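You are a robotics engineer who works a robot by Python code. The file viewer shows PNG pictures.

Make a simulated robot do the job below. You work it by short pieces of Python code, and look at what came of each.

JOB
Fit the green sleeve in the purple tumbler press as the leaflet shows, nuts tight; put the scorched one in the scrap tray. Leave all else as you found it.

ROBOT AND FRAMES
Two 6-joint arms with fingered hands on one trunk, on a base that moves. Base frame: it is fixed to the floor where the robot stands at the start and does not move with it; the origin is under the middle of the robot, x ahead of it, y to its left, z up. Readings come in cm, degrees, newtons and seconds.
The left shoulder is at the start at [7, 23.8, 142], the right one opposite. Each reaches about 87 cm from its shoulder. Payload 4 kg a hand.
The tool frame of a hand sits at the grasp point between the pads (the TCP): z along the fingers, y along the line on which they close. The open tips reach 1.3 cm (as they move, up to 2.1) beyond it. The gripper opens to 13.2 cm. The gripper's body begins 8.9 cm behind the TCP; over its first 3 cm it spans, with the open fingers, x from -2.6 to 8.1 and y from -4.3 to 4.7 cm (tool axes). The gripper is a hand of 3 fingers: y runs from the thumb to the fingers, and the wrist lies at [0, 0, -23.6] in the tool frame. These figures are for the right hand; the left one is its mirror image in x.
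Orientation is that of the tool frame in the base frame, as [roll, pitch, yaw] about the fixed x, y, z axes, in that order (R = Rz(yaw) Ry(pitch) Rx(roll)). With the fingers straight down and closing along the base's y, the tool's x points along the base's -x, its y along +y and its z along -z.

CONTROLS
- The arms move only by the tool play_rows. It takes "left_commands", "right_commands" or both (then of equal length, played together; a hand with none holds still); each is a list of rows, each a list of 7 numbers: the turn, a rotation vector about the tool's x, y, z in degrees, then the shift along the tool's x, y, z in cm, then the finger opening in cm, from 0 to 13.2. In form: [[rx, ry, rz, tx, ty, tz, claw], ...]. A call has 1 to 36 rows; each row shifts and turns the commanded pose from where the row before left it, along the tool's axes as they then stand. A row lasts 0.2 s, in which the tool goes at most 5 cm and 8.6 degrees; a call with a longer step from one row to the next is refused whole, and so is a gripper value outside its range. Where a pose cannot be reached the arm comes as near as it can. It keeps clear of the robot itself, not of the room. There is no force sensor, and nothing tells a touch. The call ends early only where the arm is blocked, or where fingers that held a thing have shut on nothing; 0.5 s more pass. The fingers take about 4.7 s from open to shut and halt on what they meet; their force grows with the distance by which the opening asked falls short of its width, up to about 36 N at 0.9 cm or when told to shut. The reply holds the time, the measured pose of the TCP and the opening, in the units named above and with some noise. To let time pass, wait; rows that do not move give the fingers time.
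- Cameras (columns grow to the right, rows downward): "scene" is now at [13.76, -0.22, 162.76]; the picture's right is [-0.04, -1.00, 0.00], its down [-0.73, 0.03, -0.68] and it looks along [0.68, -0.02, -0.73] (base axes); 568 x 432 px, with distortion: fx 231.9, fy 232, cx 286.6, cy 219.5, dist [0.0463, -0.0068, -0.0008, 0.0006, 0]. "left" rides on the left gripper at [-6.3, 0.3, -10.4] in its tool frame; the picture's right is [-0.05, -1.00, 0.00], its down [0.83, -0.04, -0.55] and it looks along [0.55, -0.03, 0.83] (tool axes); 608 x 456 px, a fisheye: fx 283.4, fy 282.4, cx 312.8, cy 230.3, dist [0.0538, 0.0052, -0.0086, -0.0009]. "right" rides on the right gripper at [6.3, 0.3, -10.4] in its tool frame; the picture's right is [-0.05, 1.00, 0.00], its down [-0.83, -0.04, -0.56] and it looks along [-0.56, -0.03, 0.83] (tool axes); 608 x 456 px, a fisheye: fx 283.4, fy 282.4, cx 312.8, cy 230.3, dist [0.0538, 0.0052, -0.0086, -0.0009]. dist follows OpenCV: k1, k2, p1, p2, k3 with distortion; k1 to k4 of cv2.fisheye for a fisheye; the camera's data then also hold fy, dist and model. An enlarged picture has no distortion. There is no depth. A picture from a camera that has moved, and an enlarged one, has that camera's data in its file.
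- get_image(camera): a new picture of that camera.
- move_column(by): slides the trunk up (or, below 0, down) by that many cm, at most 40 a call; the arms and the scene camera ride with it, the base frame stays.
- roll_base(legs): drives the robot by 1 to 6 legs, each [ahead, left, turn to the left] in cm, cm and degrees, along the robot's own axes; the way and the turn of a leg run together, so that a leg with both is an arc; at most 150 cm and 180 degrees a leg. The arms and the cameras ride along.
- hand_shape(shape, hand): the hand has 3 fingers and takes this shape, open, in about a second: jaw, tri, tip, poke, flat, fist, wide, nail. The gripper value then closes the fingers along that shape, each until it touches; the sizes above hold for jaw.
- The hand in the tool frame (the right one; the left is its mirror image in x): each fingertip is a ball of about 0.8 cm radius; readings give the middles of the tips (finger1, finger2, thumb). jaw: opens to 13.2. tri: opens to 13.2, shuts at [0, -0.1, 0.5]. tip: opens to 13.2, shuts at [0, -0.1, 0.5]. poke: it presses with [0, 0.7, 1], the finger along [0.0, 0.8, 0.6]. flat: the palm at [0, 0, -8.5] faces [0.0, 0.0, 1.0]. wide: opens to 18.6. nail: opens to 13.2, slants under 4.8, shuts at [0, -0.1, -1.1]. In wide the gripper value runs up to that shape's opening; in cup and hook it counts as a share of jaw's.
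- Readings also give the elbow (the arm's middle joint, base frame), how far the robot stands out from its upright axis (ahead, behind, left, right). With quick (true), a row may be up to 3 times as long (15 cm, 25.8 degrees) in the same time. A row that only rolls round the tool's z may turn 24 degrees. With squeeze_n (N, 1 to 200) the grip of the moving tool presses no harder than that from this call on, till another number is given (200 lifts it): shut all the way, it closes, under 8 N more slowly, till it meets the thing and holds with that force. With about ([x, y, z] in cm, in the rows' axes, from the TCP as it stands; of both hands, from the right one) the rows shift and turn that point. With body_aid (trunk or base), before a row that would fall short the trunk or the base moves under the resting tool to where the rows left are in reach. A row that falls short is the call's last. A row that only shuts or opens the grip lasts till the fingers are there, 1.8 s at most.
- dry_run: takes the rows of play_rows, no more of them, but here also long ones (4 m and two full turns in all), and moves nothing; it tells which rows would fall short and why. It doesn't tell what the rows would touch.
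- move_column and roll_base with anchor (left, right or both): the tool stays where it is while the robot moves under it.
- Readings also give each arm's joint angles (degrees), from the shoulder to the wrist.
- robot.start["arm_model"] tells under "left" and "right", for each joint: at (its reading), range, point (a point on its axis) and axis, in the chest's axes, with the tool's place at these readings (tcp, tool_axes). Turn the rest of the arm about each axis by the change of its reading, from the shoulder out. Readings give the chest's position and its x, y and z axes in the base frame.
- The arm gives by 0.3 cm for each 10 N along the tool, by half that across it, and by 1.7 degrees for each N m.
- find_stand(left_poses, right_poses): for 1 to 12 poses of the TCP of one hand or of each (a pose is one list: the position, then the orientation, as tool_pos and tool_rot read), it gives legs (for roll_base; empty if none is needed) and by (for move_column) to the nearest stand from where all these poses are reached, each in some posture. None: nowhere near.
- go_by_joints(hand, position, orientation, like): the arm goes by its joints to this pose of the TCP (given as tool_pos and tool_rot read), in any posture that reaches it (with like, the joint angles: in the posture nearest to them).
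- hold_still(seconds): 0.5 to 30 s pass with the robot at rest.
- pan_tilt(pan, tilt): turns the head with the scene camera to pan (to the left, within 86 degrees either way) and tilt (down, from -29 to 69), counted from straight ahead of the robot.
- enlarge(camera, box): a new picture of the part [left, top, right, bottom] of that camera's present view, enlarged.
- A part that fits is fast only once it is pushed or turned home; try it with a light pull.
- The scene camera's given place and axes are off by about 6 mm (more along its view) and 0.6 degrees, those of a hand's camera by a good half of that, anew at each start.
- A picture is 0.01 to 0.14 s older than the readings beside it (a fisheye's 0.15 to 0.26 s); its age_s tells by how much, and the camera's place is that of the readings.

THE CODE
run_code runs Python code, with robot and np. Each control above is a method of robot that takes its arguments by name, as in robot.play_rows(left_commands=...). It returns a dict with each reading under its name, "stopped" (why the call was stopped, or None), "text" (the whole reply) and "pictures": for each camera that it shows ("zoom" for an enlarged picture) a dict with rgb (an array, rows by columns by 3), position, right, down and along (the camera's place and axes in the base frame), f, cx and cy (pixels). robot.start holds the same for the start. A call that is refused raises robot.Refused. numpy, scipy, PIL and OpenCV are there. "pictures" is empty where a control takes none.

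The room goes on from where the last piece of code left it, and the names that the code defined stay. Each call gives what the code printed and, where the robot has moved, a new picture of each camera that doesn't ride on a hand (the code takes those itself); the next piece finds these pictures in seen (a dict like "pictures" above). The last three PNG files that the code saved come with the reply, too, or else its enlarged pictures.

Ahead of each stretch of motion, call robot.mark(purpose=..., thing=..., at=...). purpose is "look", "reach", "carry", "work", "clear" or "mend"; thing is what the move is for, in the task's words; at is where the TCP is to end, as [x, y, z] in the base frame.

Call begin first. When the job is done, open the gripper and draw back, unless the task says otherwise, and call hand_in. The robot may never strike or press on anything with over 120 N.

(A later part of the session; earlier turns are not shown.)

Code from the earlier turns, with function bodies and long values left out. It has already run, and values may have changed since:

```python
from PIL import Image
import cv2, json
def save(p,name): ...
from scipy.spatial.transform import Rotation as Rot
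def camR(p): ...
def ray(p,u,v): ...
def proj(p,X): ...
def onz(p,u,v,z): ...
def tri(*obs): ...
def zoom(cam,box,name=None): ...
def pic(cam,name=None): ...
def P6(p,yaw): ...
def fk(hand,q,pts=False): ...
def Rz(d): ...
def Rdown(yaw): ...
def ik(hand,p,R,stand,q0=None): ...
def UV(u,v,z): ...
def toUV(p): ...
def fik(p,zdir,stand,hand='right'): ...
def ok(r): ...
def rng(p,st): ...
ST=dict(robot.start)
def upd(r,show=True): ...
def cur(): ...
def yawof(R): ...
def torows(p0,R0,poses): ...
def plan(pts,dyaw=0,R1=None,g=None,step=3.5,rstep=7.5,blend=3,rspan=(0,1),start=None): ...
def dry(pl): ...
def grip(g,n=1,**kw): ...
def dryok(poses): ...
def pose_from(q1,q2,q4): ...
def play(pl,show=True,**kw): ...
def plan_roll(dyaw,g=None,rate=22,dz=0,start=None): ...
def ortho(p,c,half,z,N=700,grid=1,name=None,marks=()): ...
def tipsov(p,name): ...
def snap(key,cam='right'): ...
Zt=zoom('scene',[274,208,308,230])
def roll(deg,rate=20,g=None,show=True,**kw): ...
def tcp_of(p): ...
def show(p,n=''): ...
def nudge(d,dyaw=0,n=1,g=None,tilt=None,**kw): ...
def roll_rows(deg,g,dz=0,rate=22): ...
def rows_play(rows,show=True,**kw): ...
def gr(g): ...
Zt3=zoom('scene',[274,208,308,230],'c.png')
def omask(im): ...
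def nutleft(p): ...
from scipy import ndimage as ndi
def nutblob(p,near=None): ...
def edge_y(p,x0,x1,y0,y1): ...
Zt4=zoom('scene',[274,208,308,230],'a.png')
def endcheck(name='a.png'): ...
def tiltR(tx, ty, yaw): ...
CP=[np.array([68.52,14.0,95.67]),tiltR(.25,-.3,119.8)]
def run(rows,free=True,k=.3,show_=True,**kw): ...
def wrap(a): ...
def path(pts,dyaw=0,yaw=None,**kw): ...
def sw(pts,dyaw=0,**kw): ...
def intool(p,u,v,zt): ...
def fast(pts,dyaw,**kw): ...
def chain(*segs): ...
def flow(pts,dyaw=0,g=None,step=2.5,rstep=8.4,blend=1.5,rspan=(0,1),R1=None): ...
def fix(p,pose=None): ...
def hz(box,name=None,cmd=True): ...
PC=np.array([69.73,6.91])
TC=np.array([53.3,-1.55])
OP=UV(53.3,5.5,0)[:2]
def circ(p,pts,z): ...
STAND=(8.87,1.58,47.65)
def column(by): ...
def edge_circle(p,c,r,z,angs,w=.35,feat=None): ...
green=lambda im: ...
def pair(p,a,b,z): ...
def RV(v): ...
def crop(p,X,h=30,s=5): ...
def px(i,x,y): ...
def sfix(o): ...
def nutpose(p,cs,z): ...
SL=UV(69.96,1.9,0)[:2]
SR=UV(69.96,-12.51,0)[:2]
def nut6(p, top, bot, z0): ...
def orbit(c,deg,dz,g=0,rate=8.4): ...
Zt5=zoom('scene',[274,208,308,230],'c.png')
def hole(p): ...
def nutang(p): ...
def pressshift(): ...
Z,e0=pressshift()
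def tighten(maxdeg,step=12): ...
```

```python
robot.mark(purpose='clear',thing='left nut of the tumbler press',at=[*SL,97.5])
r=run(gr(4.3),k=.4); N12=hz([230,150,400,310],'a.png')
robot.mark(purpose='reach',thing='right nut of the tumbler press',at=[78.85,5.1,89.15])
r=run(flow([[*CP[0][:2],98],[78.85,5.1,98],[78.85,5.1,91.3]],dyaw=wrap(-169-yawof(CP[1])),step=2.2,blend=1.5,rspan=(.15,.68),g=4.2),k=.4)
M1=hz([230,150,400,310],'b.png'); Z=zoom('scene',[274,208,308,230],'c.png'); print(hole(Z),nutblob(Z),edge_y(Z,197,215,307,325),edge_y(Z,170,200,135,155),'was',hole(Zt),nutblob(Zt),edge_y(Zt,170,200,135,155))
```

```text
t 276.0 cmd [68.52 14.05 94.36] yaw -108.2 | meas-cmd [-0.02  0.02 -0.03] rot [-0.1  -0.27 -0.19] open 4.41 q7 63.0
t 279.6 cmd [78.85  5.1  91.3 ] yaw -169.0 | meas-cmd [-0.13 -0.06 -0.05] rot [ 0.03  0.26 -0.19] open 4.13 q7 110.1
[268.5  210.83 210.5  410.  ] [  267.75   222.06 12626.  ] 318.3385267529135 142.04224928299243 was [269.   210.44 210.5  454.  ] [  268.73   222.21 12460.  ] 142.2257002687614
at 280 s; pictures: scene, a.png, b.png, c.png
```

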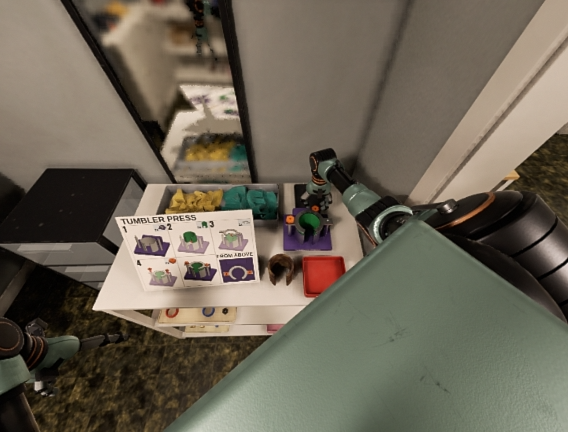

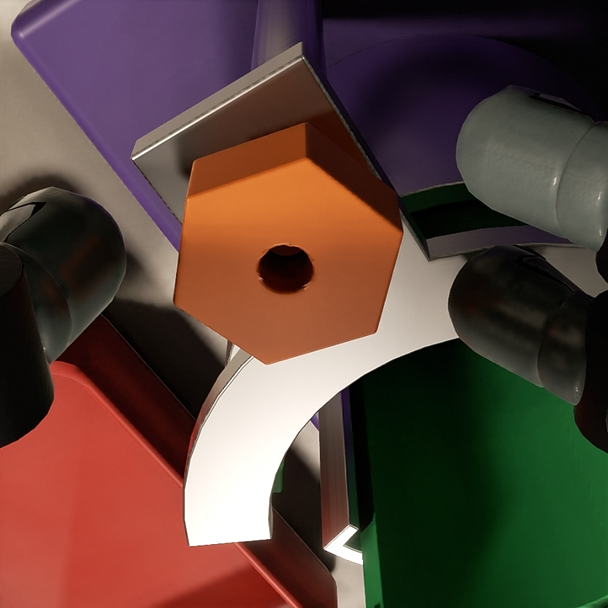

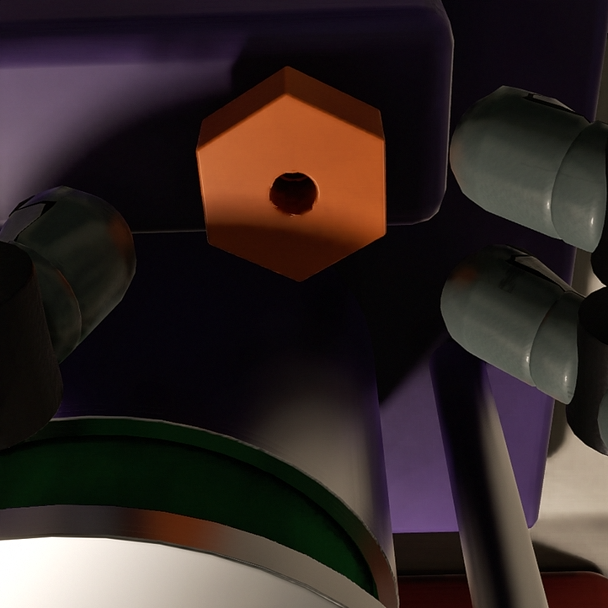

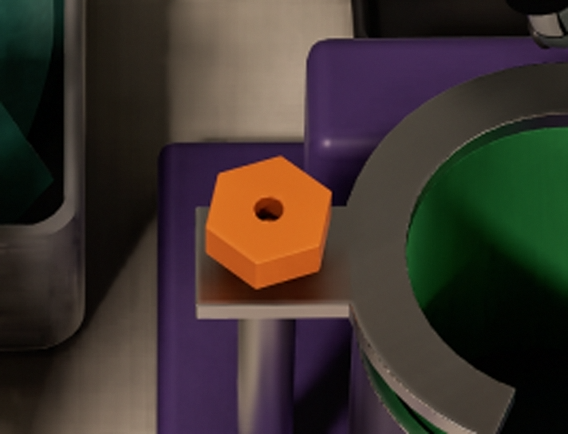

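```python
c,a,rad=nutpose(M1,[(288,93),(384,140),(387,234),(301,282),(207,244),(196,152)],89.08); lag=(a-yawof(CP[1])+30)%60-30; print(c,a,lag)
c=c-CP[1]@np.array([.1,0,0])
r=run(path([[c[0],c[1],89.15]],yaw=yawof(CP[1])+lag-1,step=1.1,g=3.6))
M2=hz([230,150,400,310],'a.png'); print(nutang(zoom('right',[230,150,400,310])))
```

```text
[78.83  4.99 89.08] 11.673227051877474 0.7482426650271634
t 280.6 cmd [78.73  4.98 89.15] yaw -169.3 | meas-cmd [ 0.1   0.09 -0.04] rot [0.14 0.25 0.18] open 3.69 q7 108.2
(np.float64(-0.20424731893573345), np.float64(58.616454851251405))
at 281 s; pictures: scene, a.png
```

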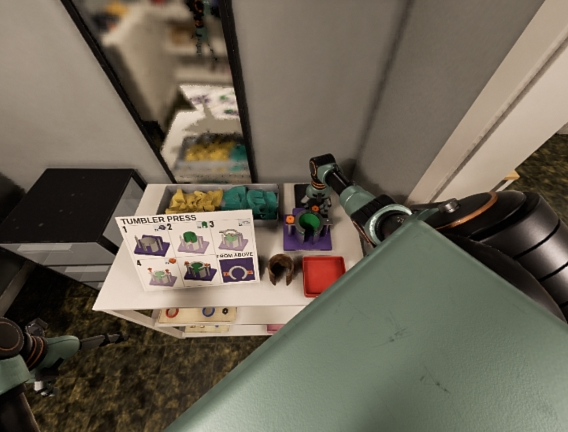

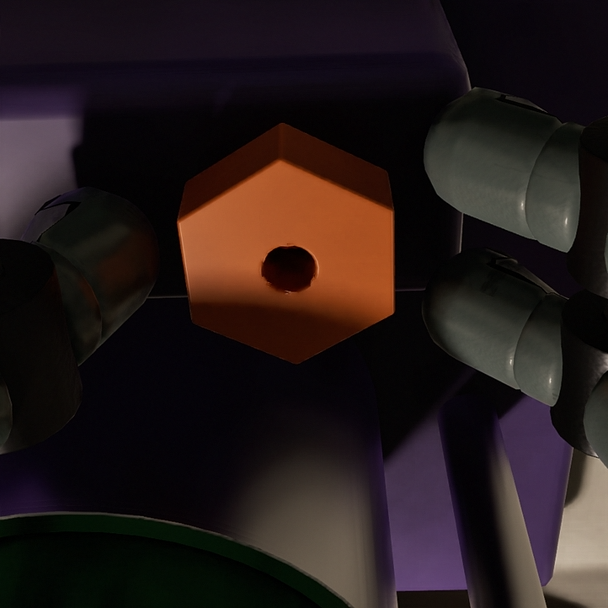

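```python
r=run(gr(0),squeeze_n=12,free=False)
M3=hz([230,150,400,310],'a.png'); print(nutang(zoom('right',[230,150,400,310])))
if ST['right_opening']>1.6:
    robot.mark(purpose='carry',thing='right nut of the tumbler press',at=[*SR,94.9])
    r=run(flow([[*CP[0][:2],99.2],[SR[0],SR[1],99.2]],dyaw=121-yawof(CP[1]),step=2,blend=2,rspan=(.36,1)),k=.4)
    M4=hz([230,150,400,310],'b.png'); M4s=zoom('scene',[276,196,346,250],'c.png')
```

```text
t 282.3 cmd [78.76  5.   89.14] yaw -169.3 | meas-cmd [ 0.04  0.01 -0.07] rot [0.08 0.17 0.07] open 2.17 q7 108.2
(np.float64(-8.506707313640597), np.float64(35.37476776160246))
t 291.5 cmd [71.07 -0.17 99.2 ] yaw 121.0 | meas-cmd [-0.61  1.1   0.09] rot [ 0.15  0.04 -0.23] open 2.1 q7 -159.6
at 291 s; pictures: scene, a.png, b.png, c.png
```

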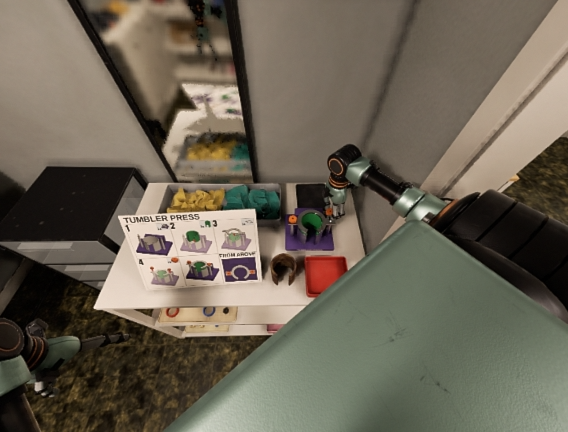

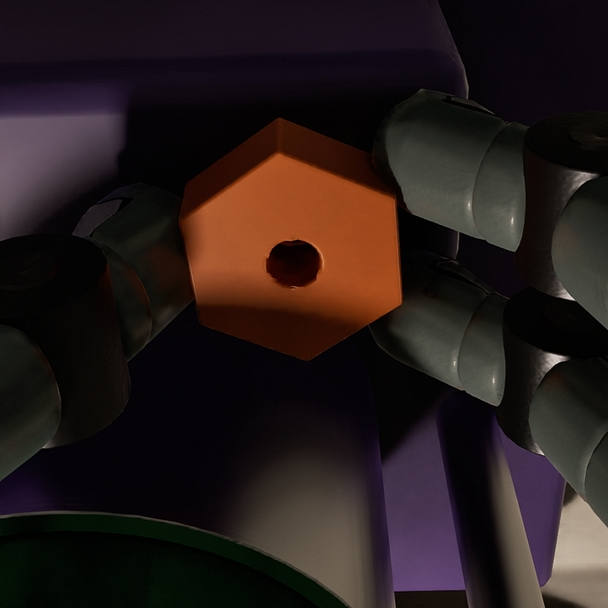

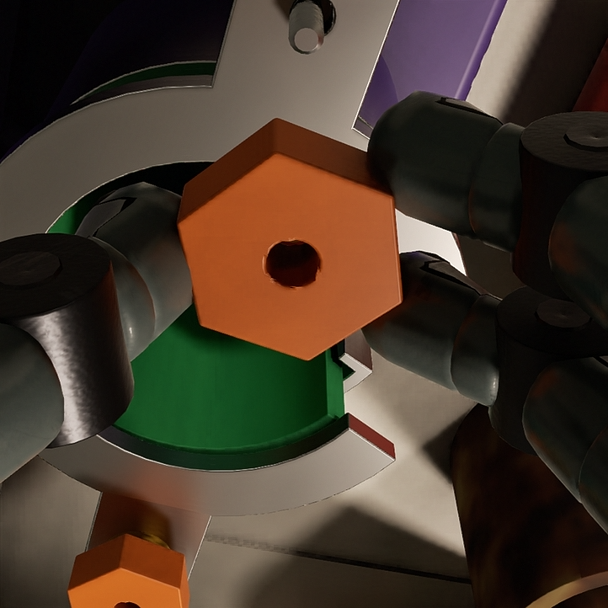

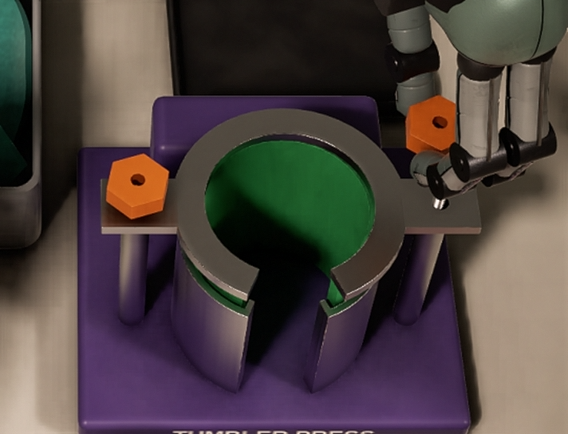

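```python
print(r['text'])
_=zoom('scene',[370,150,520,260],'a.png')
for z in (94.5,96,96.6,97.5,98.5,99.2):
    f=fik([*SR,z],[0,0,-1],(*STAND,147.4)); print(z,{k:np.round(v,1).tolist() for k,v in f.items()})
for cz in (149.3,144,140,135):
    f=fik([*SR,96],[0,0,-1],(*STAND,cz)); print('cz',cz,None if f is None else {k:np.round(v,1).tolist() for k,v in f.items()})
```

```text
t: 291.5
left_tool_pos: [16.11, 53.24, 102.54]
left_tool_rot: [-179.6, -0.3, -132.2]
left_opening: 13.19
left_shape: jaw
left_fingertips: [[-1.19, 7.47, 0.45], [1.17, 7.38, 0.49], [-0.01, -7.46, 0.39]]
left_joint angles: [4.6, 11.8, 0.0, 110.5, 12.8, -114.5, 94.5]
left_elbow: [-5.4, 31.14, 115.89]
right_tool_pos: [70.49, 0.98, 99.33]
right_tool_rot: [-179.9, 0.1, -59.3]
right_opening: 2.1
right_shape: jaw
right_fingertips: [[1.21, 1.88, 0.52], [-1.26, 1.71, 0.47], [-0.07, -1.91, 0.38]]
right_joint angles: [-3.7, 46.3, 0.0, 94.9, 46.7, -89.1, -159.6]
right_elbow: [49.48, -23.84, 125.02]
right joints allow a turn about the tool's z of: [330.0, -10.0]
trunk travel left (down, up): [-92.0, 2.0]
robot x, y, heading: [8.45, 1.41, 47.6]
stands out: [52.0, 25.8, 37.8, 54.7]
chest position: [8.75, 3.19, 147.39]
chest axes: [[0.673, 0.7396, -0.0084], [-0.7396, 0.673, -0.0081], [-0.0003, 0.0117, 0.9999]]
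head pan, tilt: [-38.0, 55.9]
94.5 {'q1': -1.5, 'q2': 39.3, 'q4': 86.7, 'pitch': 86.1, 'elbow': [47.8, -21.2, 122.6], 'slack': 13.5}
96 {'q1': -2.0, 'q2': 41.2, 'q4': 89.2, 'pitch': 87.5, 'elbow': [48.3, -21.9, 123.2], 'slack': 14.4}
96.6 {'q1': -2.1, 'q2': 41.9, 'q4': 90.1, 'pitch': 88.1, 'elbow': [48.5, -22.1, 123.5], 'slack': 14.7}
97.5 {'q1': -2.3, 'q2': 43.1, 'q4': 91.5, 'pitch': 88.9, 'elbow': [48.8, -22.5, 123.9], 'slack': 15.2}
98.5 {'q1': -2.5, 'q2': 44.4, 'q4': 93.0, 'pitch': 89.7, 'elbow': [49.1, -22.9, 124.4], 'slack': 15.8}
99.2 {'q1': -2.7, 'q2': 45.4, 'q4': 94.0, 'pitch': 90.2, 'elbow': [49.4, -23.2, 124.8], 'slack': 16.1}
cz 149.3 {'q1': -1.3, 'q2': 38.9, 'q4': 86.0, 'pitch': 85.7, 'elbow': [47.7, -21.0, 124.3], 'slack': 13.3}
cz 144 {'q1': -2.6, 'q2': 45.6, 'q4': 94.2, 'pitch': 90.4, 'elbow': [49.5, -23.2, 121.5], 'slack': 16.2}
cz 140 {'q1': -3.0, 'q2': 51.4, 'q4': 99.3, 'pitch': 92.9, 'elbow': [51.0, -24.7, 119.9], 'slack': 18.1}
cz 135 {'q1': -2.8, 'q2': 59.4, 'q4': 104.3, 'pitch': 94.6, 'elbow': [53.1, -26.2, 118.6], 'slack': 20.1}
at 291 s; pictures: a.png
```

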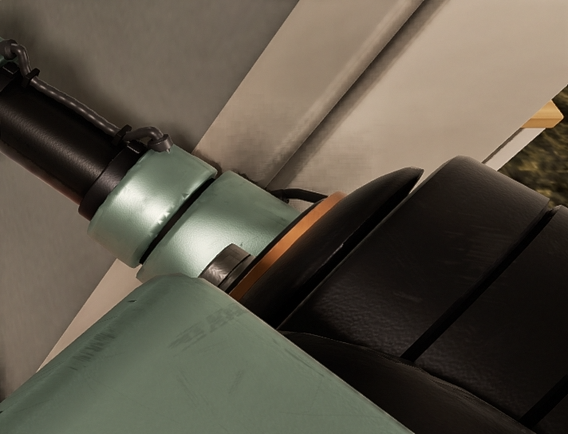

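```python
CP[0]=np.array([SR[0],SR[1],99.2]); CP[1]=Rdown(121)
robot.mark(purpose='mend',thing='right nut of the tumbler press',at=[69.8,3.2,98.3])
r=run(path([[69.8,3.2,98.3]],step=2),k=.4); print(ST['chest position'],ST['right_elbow'],ST['robot x, y, heading'])
_=zoom('scene',[370,150,520,260],'a.png'); M5=hz([230,100,400,260],'b.png')
FR=np.array([63.0,-18.5])
def fclear(p,stand):
    f=fik(p,[0,0,-1],stand)
    if f is None: return None
    X,A,o=fk('right',[f['q1'],f['q2'],0,f['q4'],0,0,0],True); C=Rz(stand[2]); b=np.array([stand[0],stand[1],stand[3]])+C@[.3,0,0]
    a,w=(C@o[4]+b)[:2],(C@o[5]+b)[:2]; d=(w-a)/np.linalg.norm(w-a); e=FR-a
    return round(float(-(d[0]*e[1]-d[1]*e[0])),1),round(float(f['q2'])),round(float(f['pitch']))
print('touch',fclear([*SR,96.5],(*STAND,147.4)),'pressed',fclear([*SR,99.2],(*STAND,147.4)))
for h,cz in ((47.65,147.4),(47.65,149.3),(44,147.4),(42,147.4),(40,147.4)):
    print(h,cz,[fclear(p,(STAND[0],STAND[1],h,cz)) for p in ([*SR,94.5],[*SR,96],[*SR,99],[*OP,89.3],[*OP,95],[*TC,95],[*PC,102])])
```

```text
t 293.2 cmd [69.8  3.2 98.3] yaw 121.0 | meas-cmd [ 0.12 -0.05 -0.19] rot [ 0.18 -0.03 -0.36] open 2.07 q7 -160.9
[9.13, 1.67, 147.47] [47.95, -20.15, 122.35] [8.47, 1.37, 47.6]
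touch (6.3, 42, 88) pressed (5.4, 45, 90)
47.65 147.4 [(7.0, 39, 86), (6.5, 41, 88), (5.5, 45, 90), (30.9, -2, 91), (31.1, -2, 101), (16.0, 36, 86), (10.8, 33, 102)]
47.65 149.3 [(7.7, 37, 84), (7.2, 39, 86), (6.1, 43, 89), (30.9, -2, 88), (31.0, -2, 98), (16.6, 33, 85), (11.4, 32, 100)]
44 147.4 [(8.5, 33, 90), (8.1, 34, 92), (7.3, 37, 95), (32.0, -6, 91), (32.3, -8, 101), (17.4, 28, 92), (13.1, 26, 105)]
42 147.4 [(9.3, 29, 91), (9.0, 31, 93), (8.2, 33, 97), (32.4, -9, 90), (32.9, -10, 100), (18.0, 24, 95), (14.2, 22, 106)]
40 147.4 [(10.0, 26, 92), (9.7, 27, 94), (9.1, 29, 99), (32.8, -11, 90), (33.3, -13, 100), (18.5, 20, 97), (15.2, 18, 107)]
at 293 s; pictures: scene, a.png, b.png
```

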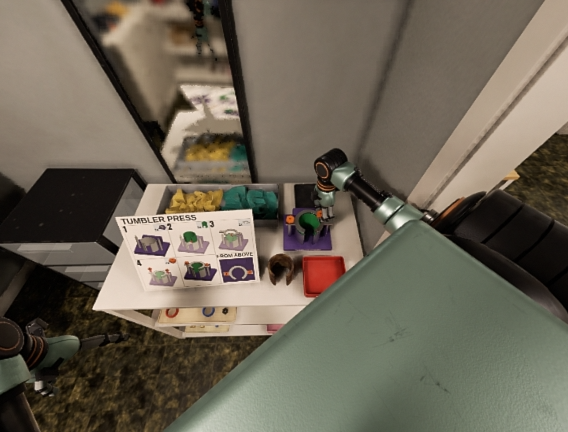

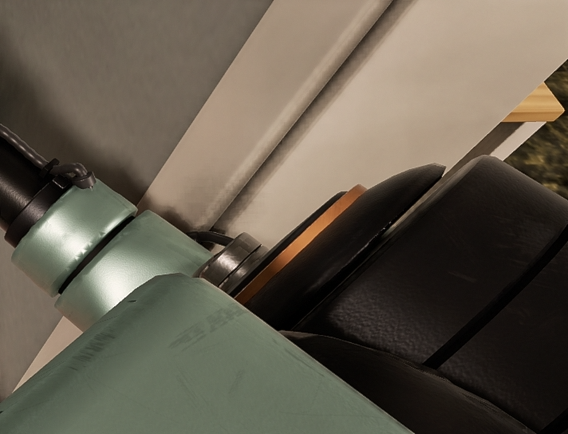

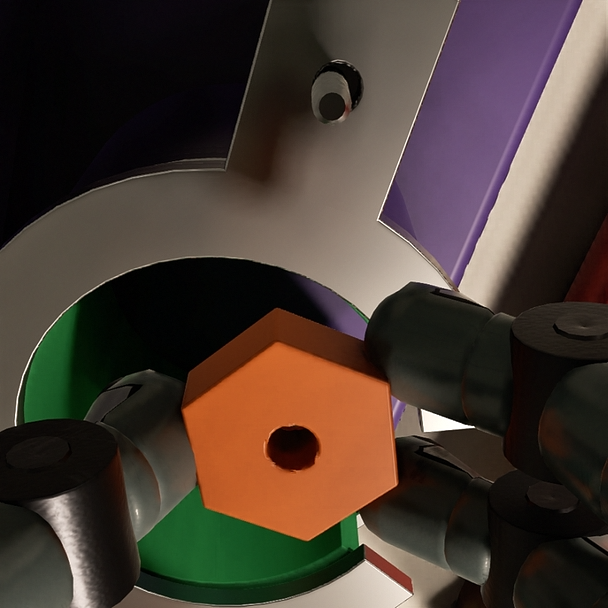

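```python
r=upd(robot.roll_base(legs=[[0,0,-4.2]],anchor='right')); print(ST['chest position'],ST['right_elbow'],ST['robot x, y, heading'])
P1,R1=cur(); P2,R2=tcp_of(pic('right')); print(P1,P2,CP[0],yawof(R1),yawof(R2))
CP[0]=(P1+P2)/2; CP[1]=Rot.from_matrix([R1,R2,CP[1]]).mean().as_matrix()
M6=hz([230,100,400,260],'a.png'); _=zoom('scene',[360,150,510,260],'b.png')
STAND=(8.87,1.58,ST['robot x, y, heading'][2]); print([fclear(p,(*STAND,147.4)) for p in ([*SR,94.5],[*SR,96],[*SR,98.3])])
```

```text
t 294.4 stop None pos [69.91, 3.16, 98.31] rot [-179.8, 0.0, -59.1] open 2.05 q [7.5, 29.4, 0.0, 90.6, 29.5, -97.8, -167.1]
[9.16, 1.66, 147.47] [45.81, -17.79, 120.08] [8.26, 1.6, 43.6]
[69.91  3.16 98.31] [70.03  3.09 98.23] [69.85  3.18 98.22] 120.9 120.81375748499089
[(8.7, 32, 90), (8.3, 33, 92), (7.7, 35, 95)]
at 294 s; pictures: scene, a.png, b.png
```

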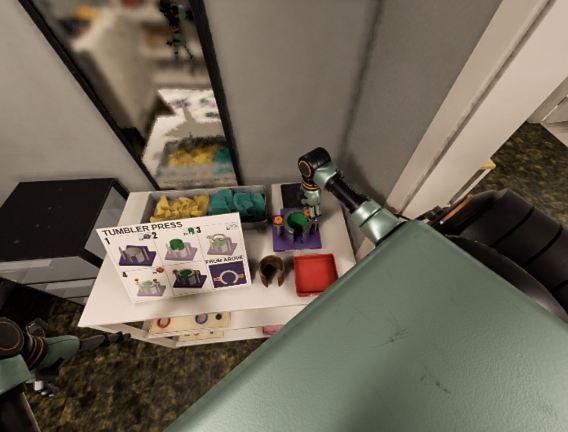

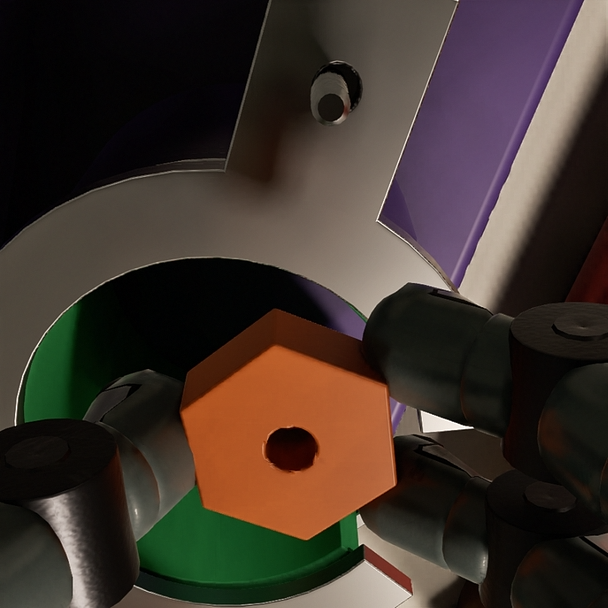

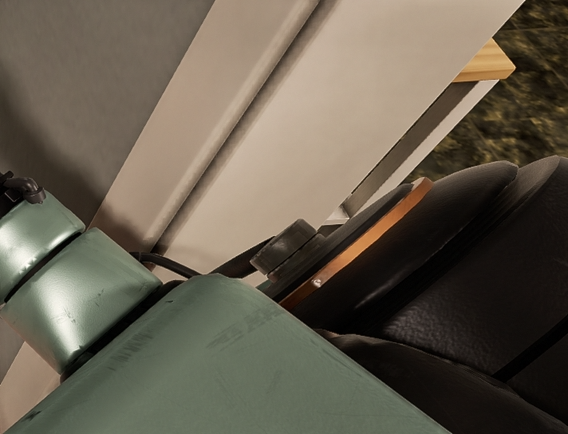

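```python
s=onz(M6,330,107,93.72); s5=onz(M5,331.5,106.5,93.72); n=onz(M6,291.5,449,CP[0][2]-.05); no=CP[1].T@(n-CP[0]); no[2]=0; print(s,s5,SR,no)
sx=(s[:2]*2+SR)/3
tp=np.r_[sx,0]-Rdown(116)@no
robot.mark(purpose='carry',thing='right nut of the tumbler press',at=[tp[0],tp[1],94.9])
r=run(flow([[tp[0],tp[1],96.9],[tp[0],tp[1],96.0]],dyaw=116-yawof(CP[1]),step=1.5,blend=.6),k=.4); print(ST['chest position'])
M7=hz([230,150,400,310],'a.png'); 
q=proj(pic('scene'),[SR[0],SR[1]-.45,94])[0]; BR=[int(q[0])-17,int(q[1])-12,int(q[0])+17,int(q[1])+12]; M7s=zoom('scene',BR,'b.png')
_=ortho(M7,SR,4,92.5,name='c.png',marks=[(*(CP[0]+CP[1]@no)[:2],.3)])
print('tab root',onz(M6,225,170,92.5),onz(M6,376,220,92.5))
```

```text
[71.04 -0.23 93.72] [70.9  -0.21 93.72] [71.07 -0.17] [0.12 0.06 0.  ]
t 296.5 cmd [71.05 -0.08 96.  ] yaw 116.0 | meas-cmd [-0.04  0.1  -0.02] rot [ 0.08 -0.01  0.21] open 2.05 q7 -164.4
[9.15, 1.65, 147.47]
tab root [71.98  1.69 92.5 ] [69.26  1.23 92.5 ]
at 297 s; pictures: scene, a.png, b.png, c.png
```

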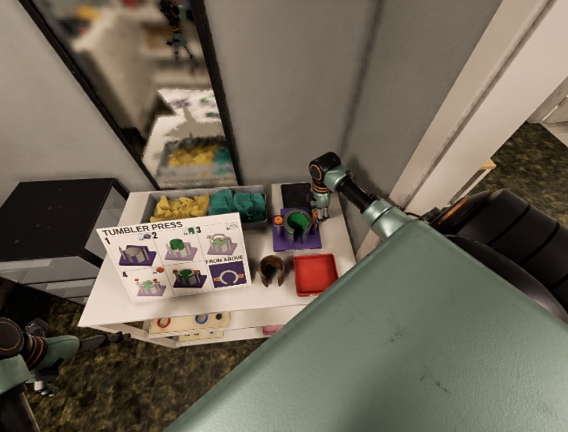

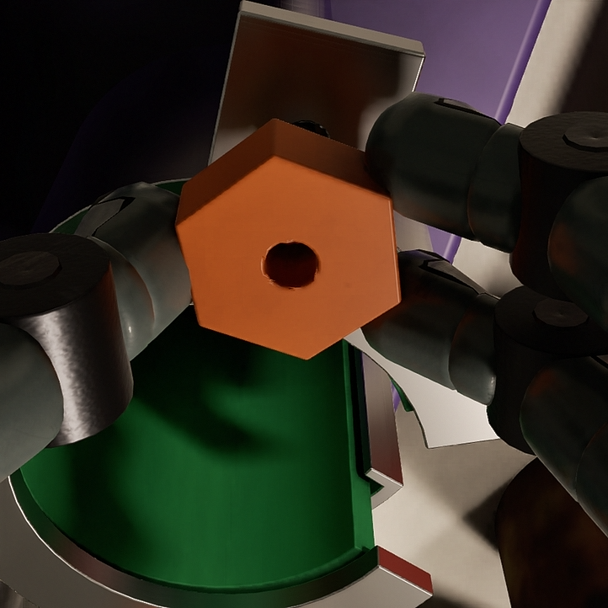

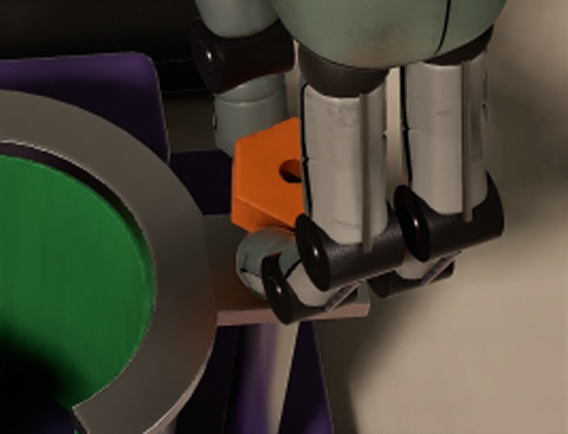

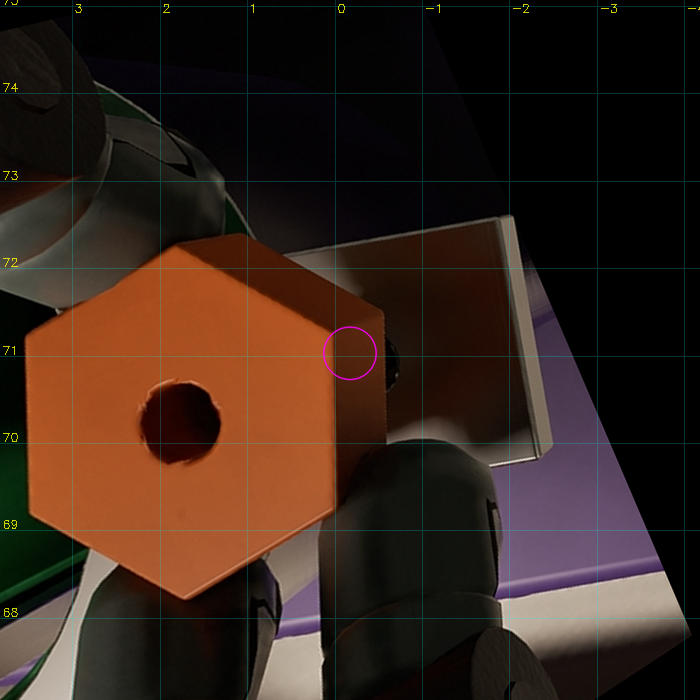

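```python
r=run(path([CP[0]+[-.03,-.04,-.85]],step=.3),free=False); M8=hz([230,150,400,310],'a.png'); print(nutblob(M7),nutblob(M8))
if np.abs(nutblob(M7)-nutblob(M8))[:2].max()<8:
    robot.mark(purpose='work',thing='right nut of the tumbler press',at=[*SR,94.4])
    r=run(path([[*CP[0][:2],94.65]],step=.25),free=False); M9=hz([230,150,400,310],'a.png'); print(nutblob(M9))
    r=run(orbit(CP[0]+CP[1]@no,-330,-.09),free=False)
    M10=hz([230,150,400,310],'b.png'); K6=zoom('scene',BR,'c.png'); print(hole(K6),ST['chest position'])
```

```text
t 297.8 cmd [71.01 -0.07 95.14] yaw 116.1 | meas-cmd [-0.12  0.    0.03] rot [ 0.07 -0.04  0.17] open 2.05 q7 -164.9
[  289.98   258.42 31863.  ] [  290.14   258.45 32047.  ]
t 298.7 cmd [71.01 -0.07 94.65] yaw 116.1 | meas-cmd [-0.05  0.02  0.08] rot [0.15 0.01 0.12] open 2.06 q7 -165.3
[  289.15   258.69 32584.  ]
t 307.7 cmd [70.94 -0.09 94.56] yaw 146.1 | meas-cmd [-0.08  0.02  0.21] rot [ 0.28 -0.09  0.23] open 2.16 q7 164.7
[291.   205.48 205.5  540.  ] [9.18, 1.68, 147.47]
at 308 s; pictures: scene, a.png, b.png, c.png
```

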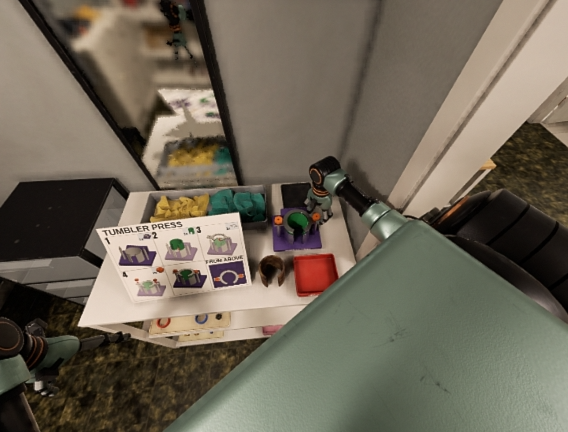

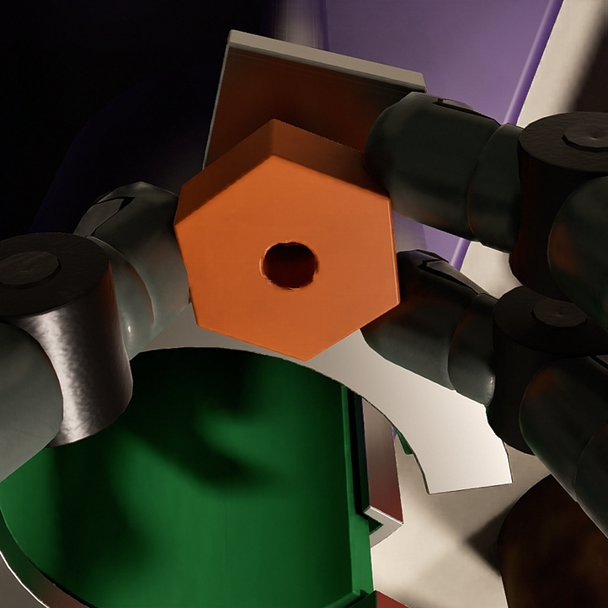

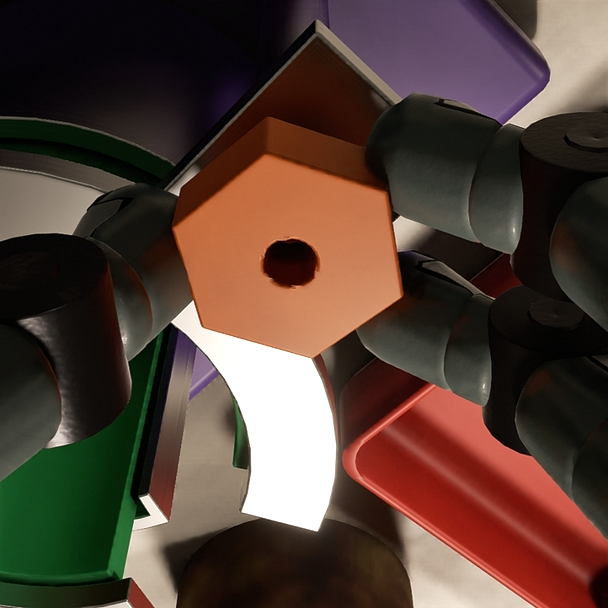

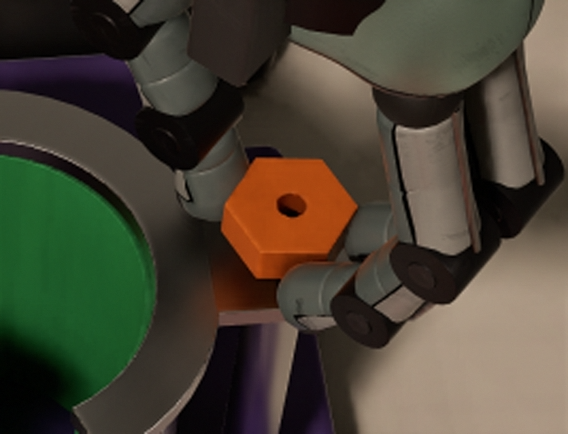

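```python
c,a,_=nutpose(M10,[(266,152),(386,192),(403,294),(313,357),(202,327),(172,226)],94.65); lag=(a-yawof(CP[1])+30)%60-30; print(c,a,lag)
print('start',nutpose(M9,[(274,155),(391,198),(400,301),(305,361),(197,325),(174,224)],94.6)[1])
r=run(gr(4.2)+path([[71.02,-.17,94.68]],g=4.2,R1=CP[1].copy())+roll_rows(300+lag,4.2,rate=23.5))
M11=hz([230,150,400,310],'a.png'); print(hole(M11),nutang(zoom('right',[230,150,400,310])))
```

```text
[71.11 -0.28 94.65] -26.044213941784772 7.8715489143281445
start 0.7151672910494548
t 312.3 cmd [71.02 -0.17 94.68] yaw 94.0 | meas-cmd [-0.17 -0.09  0.15] rot [-0.22  0.19  0.01] open 4.2 q7 -143.1
[ 285.5   268.54  269.   2045.  ] (np.float64(-18.68953779560089), np.float64(18.07111402098475))
at 312 s; pictures: scene, a.png
```

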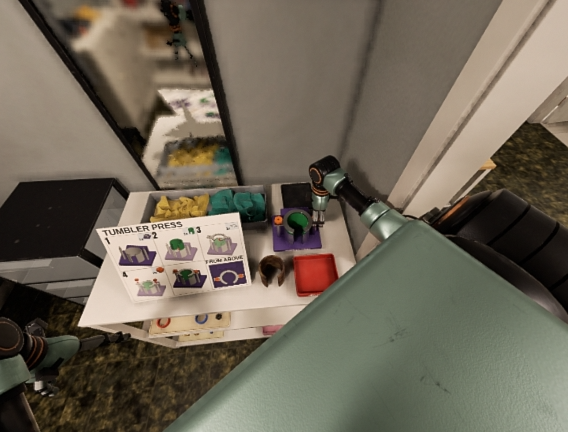

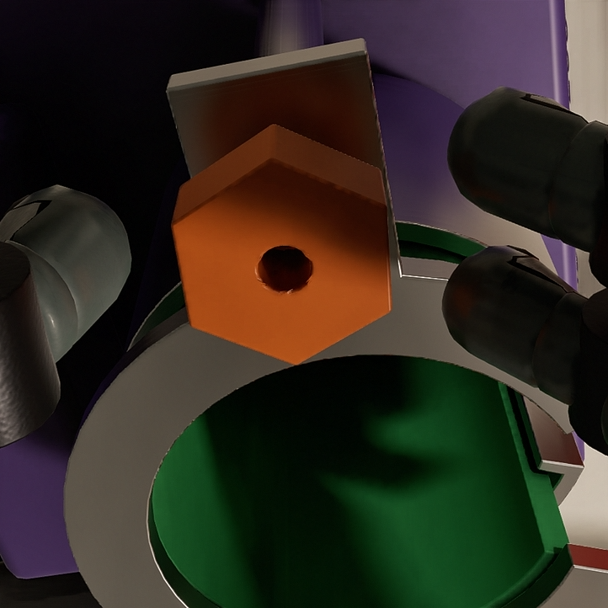

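```python
for i in range(3):
    r=run(gr(0)+roll_rows(-303,0,dz=-.09,rate=23.5),squeeze_n=24,free=False)
    K=zoom('scene',BR,'c.png'); print(hole(K)); _=hz([230,150,400,310],'a.png')
    r=run(gr(4.0)+roll_rows(301.5,4.0,rate=23.5),k=.15)
    M12=hz([230,150,400,310],'b.png'); h=hole(M12); print('in hand',h)
    if h is None or abs(h[0]-288)>12 or abs(h[2]-272)>12: break
```

```text
t 317.0 cmd [70.97 -0.2  94.63] yaw 151.0 | meas-cmd [-0.02  0.12  0.01] rot [-0.22  0.27 -0.1 ] open 2.26 q7 159.8
[289.   208.14 208.5  544.  ]
t 321.2 cmd [70.97 -0.2  94.63] yaw 92.5 | meas-cmd [-0.05 -0.02  0.08] rot [-0.05  0.1  -0.1 ] open 4.15 q7 -141.7
in hand [ 285.5   269.34  270.   1978.  ]
t 325.8 cmd [70.96 -0.2  94.56] yaw 149.4 | meas-cmd [ 0.04 -0.11  0.  ] rot [-0.18  0.14  0.06] open 2.36 q7 161.2
[288.5  210.19 210.   548.  ]
t 330.1 cmd [70.96 -0.2  94.56] yaw 90.9 | meas-cmd [-0.04  0.01 -0.04] rot [-0.11  0.11  0.07] open 4.02 q7 -140.5
in hand [255.5  279.87 279.5   15.  ]
at 330 s; pictures: scene, c.png, a.png, b.png
```

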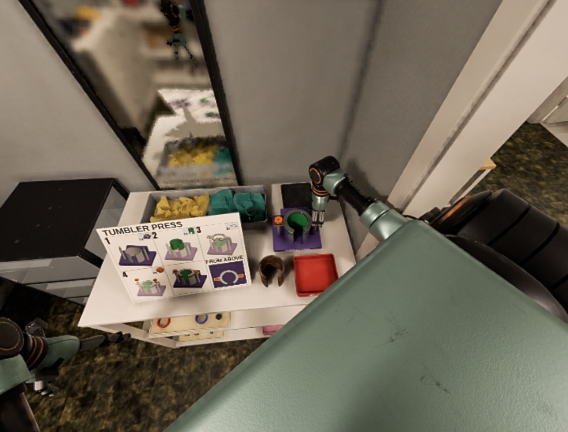

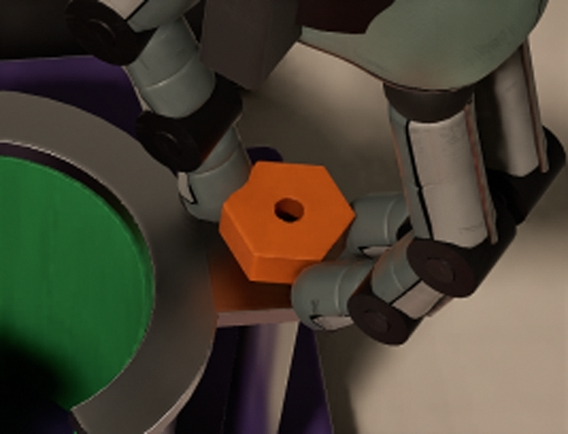

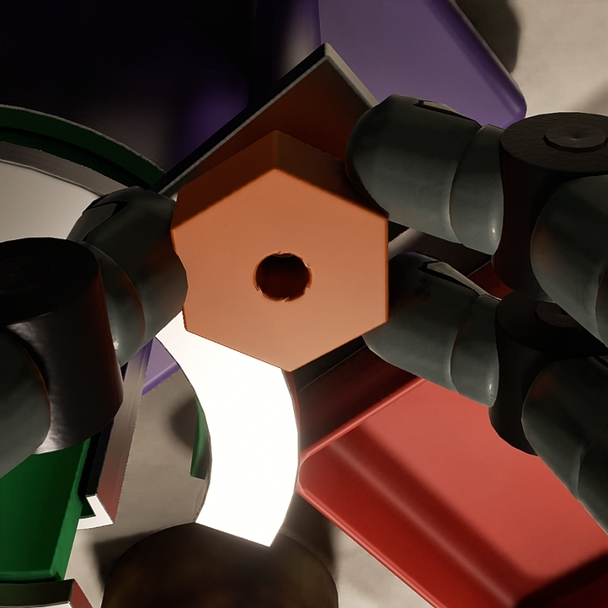

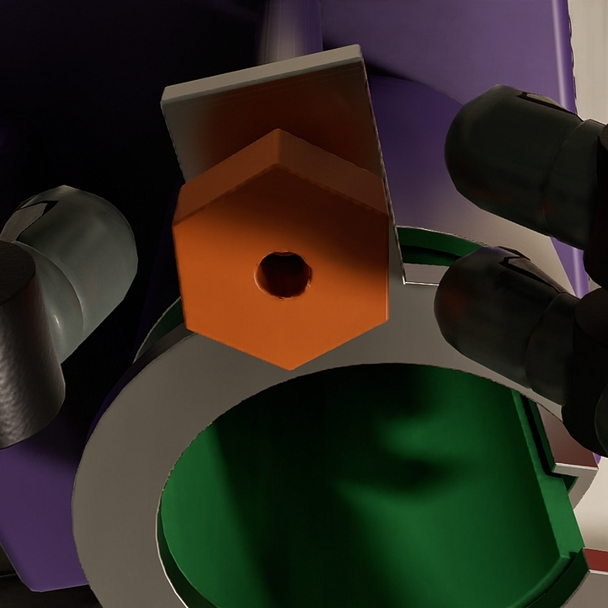

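```python
r=run([[0,0,0,0,-.05,-.05,3.6]]+gr(0)+roll_rows(-302,0,dz=-.06,rate=23.5)+gr(4.0)+roll_rows(300,4.0,rate=23.5),squeeze_n=24,k=.15)
M13=hz([230,150,400,310],'a.png')
r=run(gr(0)+roll_rows(-170,0,dz=-.045,rate=20),squeeze_n=28,free=False)
M14=hz([230,150,400,310],'b.png'); print(nutang(zoom('right',[230,150,400,310]))); K=zoom('scene',BR,'c.png'); print(hole(K))
```

```text
t 338.5 cmd [71.   -0.2  94.54] yaw 89.0 | meas-cmd [-0.16  0.   -0.06] rot [ 0.02  0.12 -0.08] open 3.95 q7 -138.2
t 342.2 cmd [70.98 -0.2  94.49] yaw -81.1 | meas-cmd [-0.1   0.01 -0.04] rot [ 0.3   0.03 -0.23] open 2.11 q7 32.0
(np.float64(-1.5086656507623175), np.float64(61.4623104600236))
None
at 342 s; pictures: scene, a.png, b.png, c.png
```

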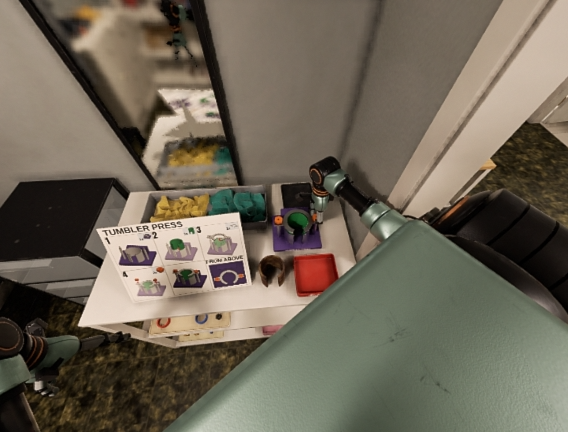

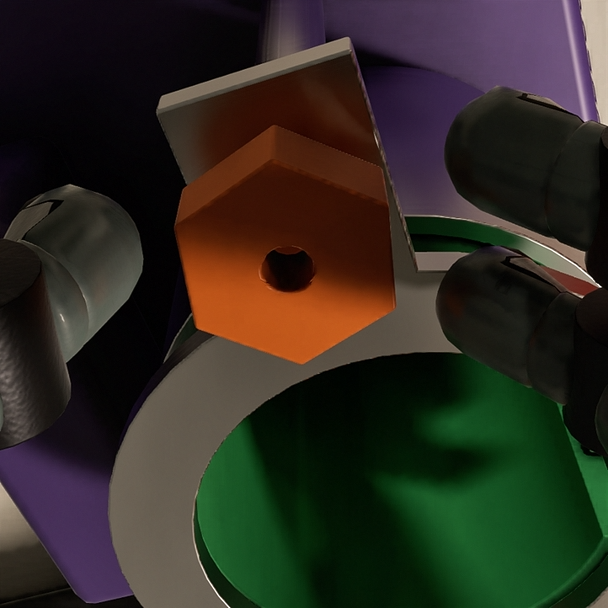

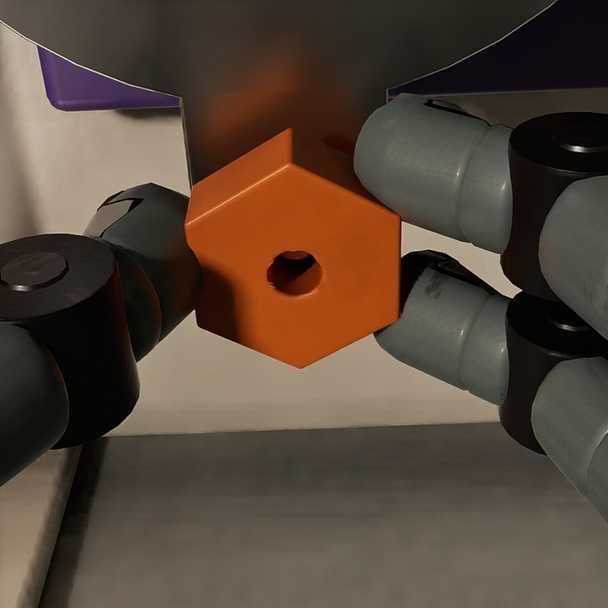

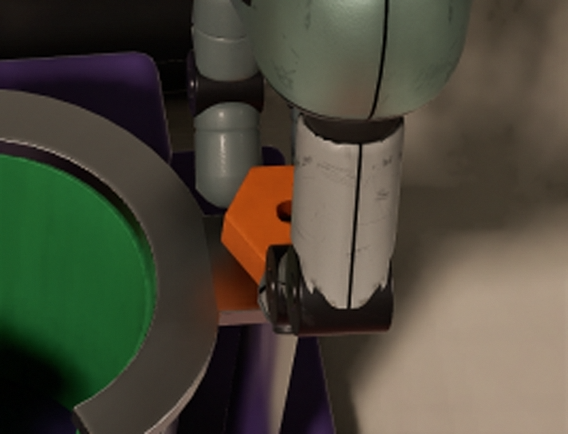

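```python
PB=[262,200,342,275]; P0=zoom('scene',PB)
def track(Z,X):
    u,v=np.round(proj(P0,X)[0]).astype(int); t=P0['rgb'][v-14:v+14,u-14:u+14]; w=Z['rgb'][v-34:v+34,u-34:u+34]
    m=cv2.matchTemplate(w,t,cv2.TM_CCOEFF_NORMED); j,i=np.unravel_index(m.argmax(),m.shape); return np.array([i-20,j-20])
def pressmove():
    Z=zoom('scene',PB); b=track(Z,[59,6.8,83.2]); return Z,np.r_[track(Z,[61.7,15,81])-b,track(Z,[65,-4.5,81])-b]
def tighten(maxdeg,step=8,lim=4):
    a0=nutang(zoom('right',[230,150,400,310]))[0]; done=0; ims=[]
    while done<maxdeg and ST['right_joint angles'][6]+step<171:
        run([[0,0,step,0,0,.002,0]],free=False,show_=False); done+=step
        p=zoom('right',[230,150,400,310]); a,chk=nutang(p); Z,e=pressmove(); lag=wrap((yawof(cur()[1])+yawof(tcp_of(p)[1]))/2-yawof(CP[1])); ims.append(p['rgb'][80:420,130:470])
        print(done,'yaw',round(yawof(CP[1]),1),'slip',round(a-a0,1),round(chk),'wrist lag',round(lag,2),'open',ST['right_opening'],'press',e)
        if abs(a-a0)>lim or np.abs(e).max()>3 or lag>1.2: break
    save(p,'a.png'); save(Z,'b.png'); Image.fromarray(np.hstack(ims[-4:])).save('c.png')
tighten(80)
```

```text
8 yaw -89.1 slip 0.0 60 wrist lag -0.14 open 2.11 press [0 0 0 0]
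16 yaw -97.1 slip 0.9 59 wrist lag -0.12 open 2.11 press [0 0 0 0]
24 yaw -105.1 slip 0.2 59 wrist lag -0.04 open 2.11 press [0 1 0 0]
32 yaw -113.1 slip 1.0 59 wrist lag 0.01 open 2.11 press [ 0 -1  0  0]
40 yaw -121.1 slip 0.9 60 wrist lag 0.11 open 2.11 press [ 0 -1  1 -1]
48 yaw -129.1 slip 1.0 60 wrist lag 0.04 open 2.11 press [0 0 0 1]
56 yaw -137.1 slip 1.4 59 wrist lag 0.04 open 2.11 press [ 0 -1  0  0]
64 yaw -145.1 slip 1.2 59 wrist lag -0.02 open 2.11 press [0 0 0 0]
72 yaw -153.1 slip 1.1 59 wrist lag 0.06 open 2.11 press [0 0 0 0]
80 yaw -161.1 slip 1.2 59 wrist lag 0.22 open 2.1 press [0 0 0 0]
at 348 s; pictures: scene, a.png, b.png, c.png
```

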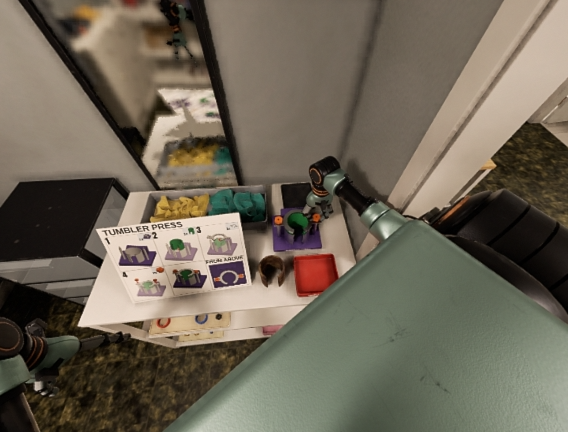

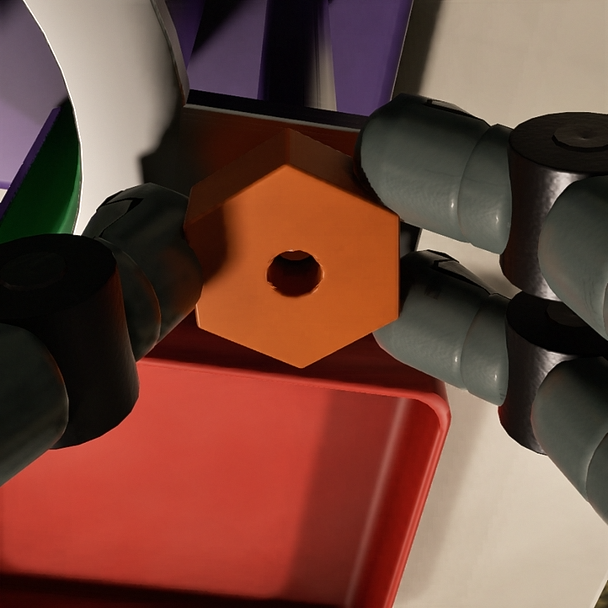

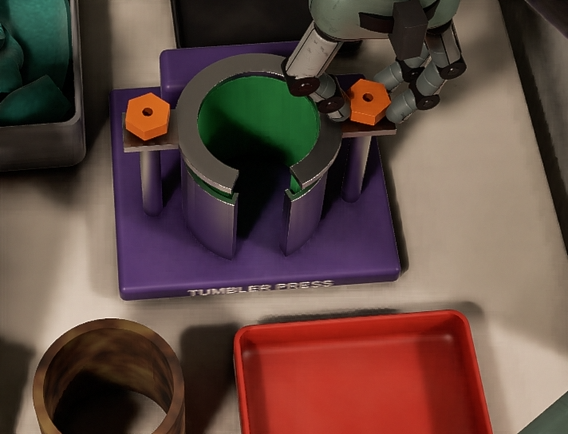

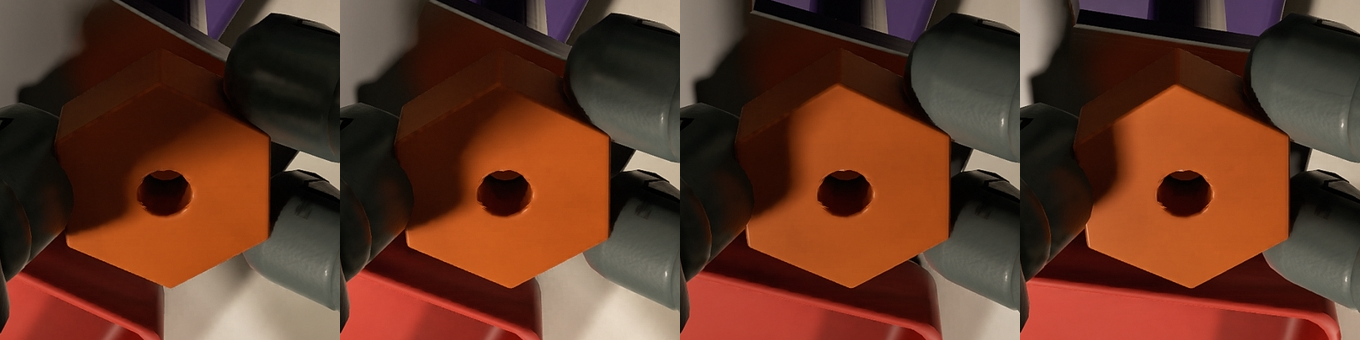

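```python
K=zoom('scene',BR); print(hole(K),nutblob(K))
tighten(56)
K=zoom('scene',BR); print(hole(K),nutblob(K))
```

```text
[290.5  214.02 214.   530.  ] [  292.39   225.07 10378.  ]
8 yaw -169.1 slip 0.9 60 wrist lag 0.01 open 2.11 press [0 0 0 0]
16 yaw -177.1 slip 1.6 60 wrist lag 0.38 open 2.11 press [0 0 0 0]
24 yaw 174.9 slip 3.1 58 wrist lag 0.37 open 2.11 press [0 0 0 0]
32 yaw 166.9 slip 0.2 63 wrist lag 0.29 open 2.1 press [0 0 0 0]
40 yaw 158.9 slip 1.5 61 wrist lag 0.45 open 2.05 press [0 0 0 0]
48 yaw 150.9 slip 6.1 58 wrist lag 0.64 open 2.04 press [0 0 0 0]
[290.5  214.46 214.5  539.  ] [  285.38   223.11 11002.  ]
at 351 s; pictures: scene, a.png, b.png, c.png
```

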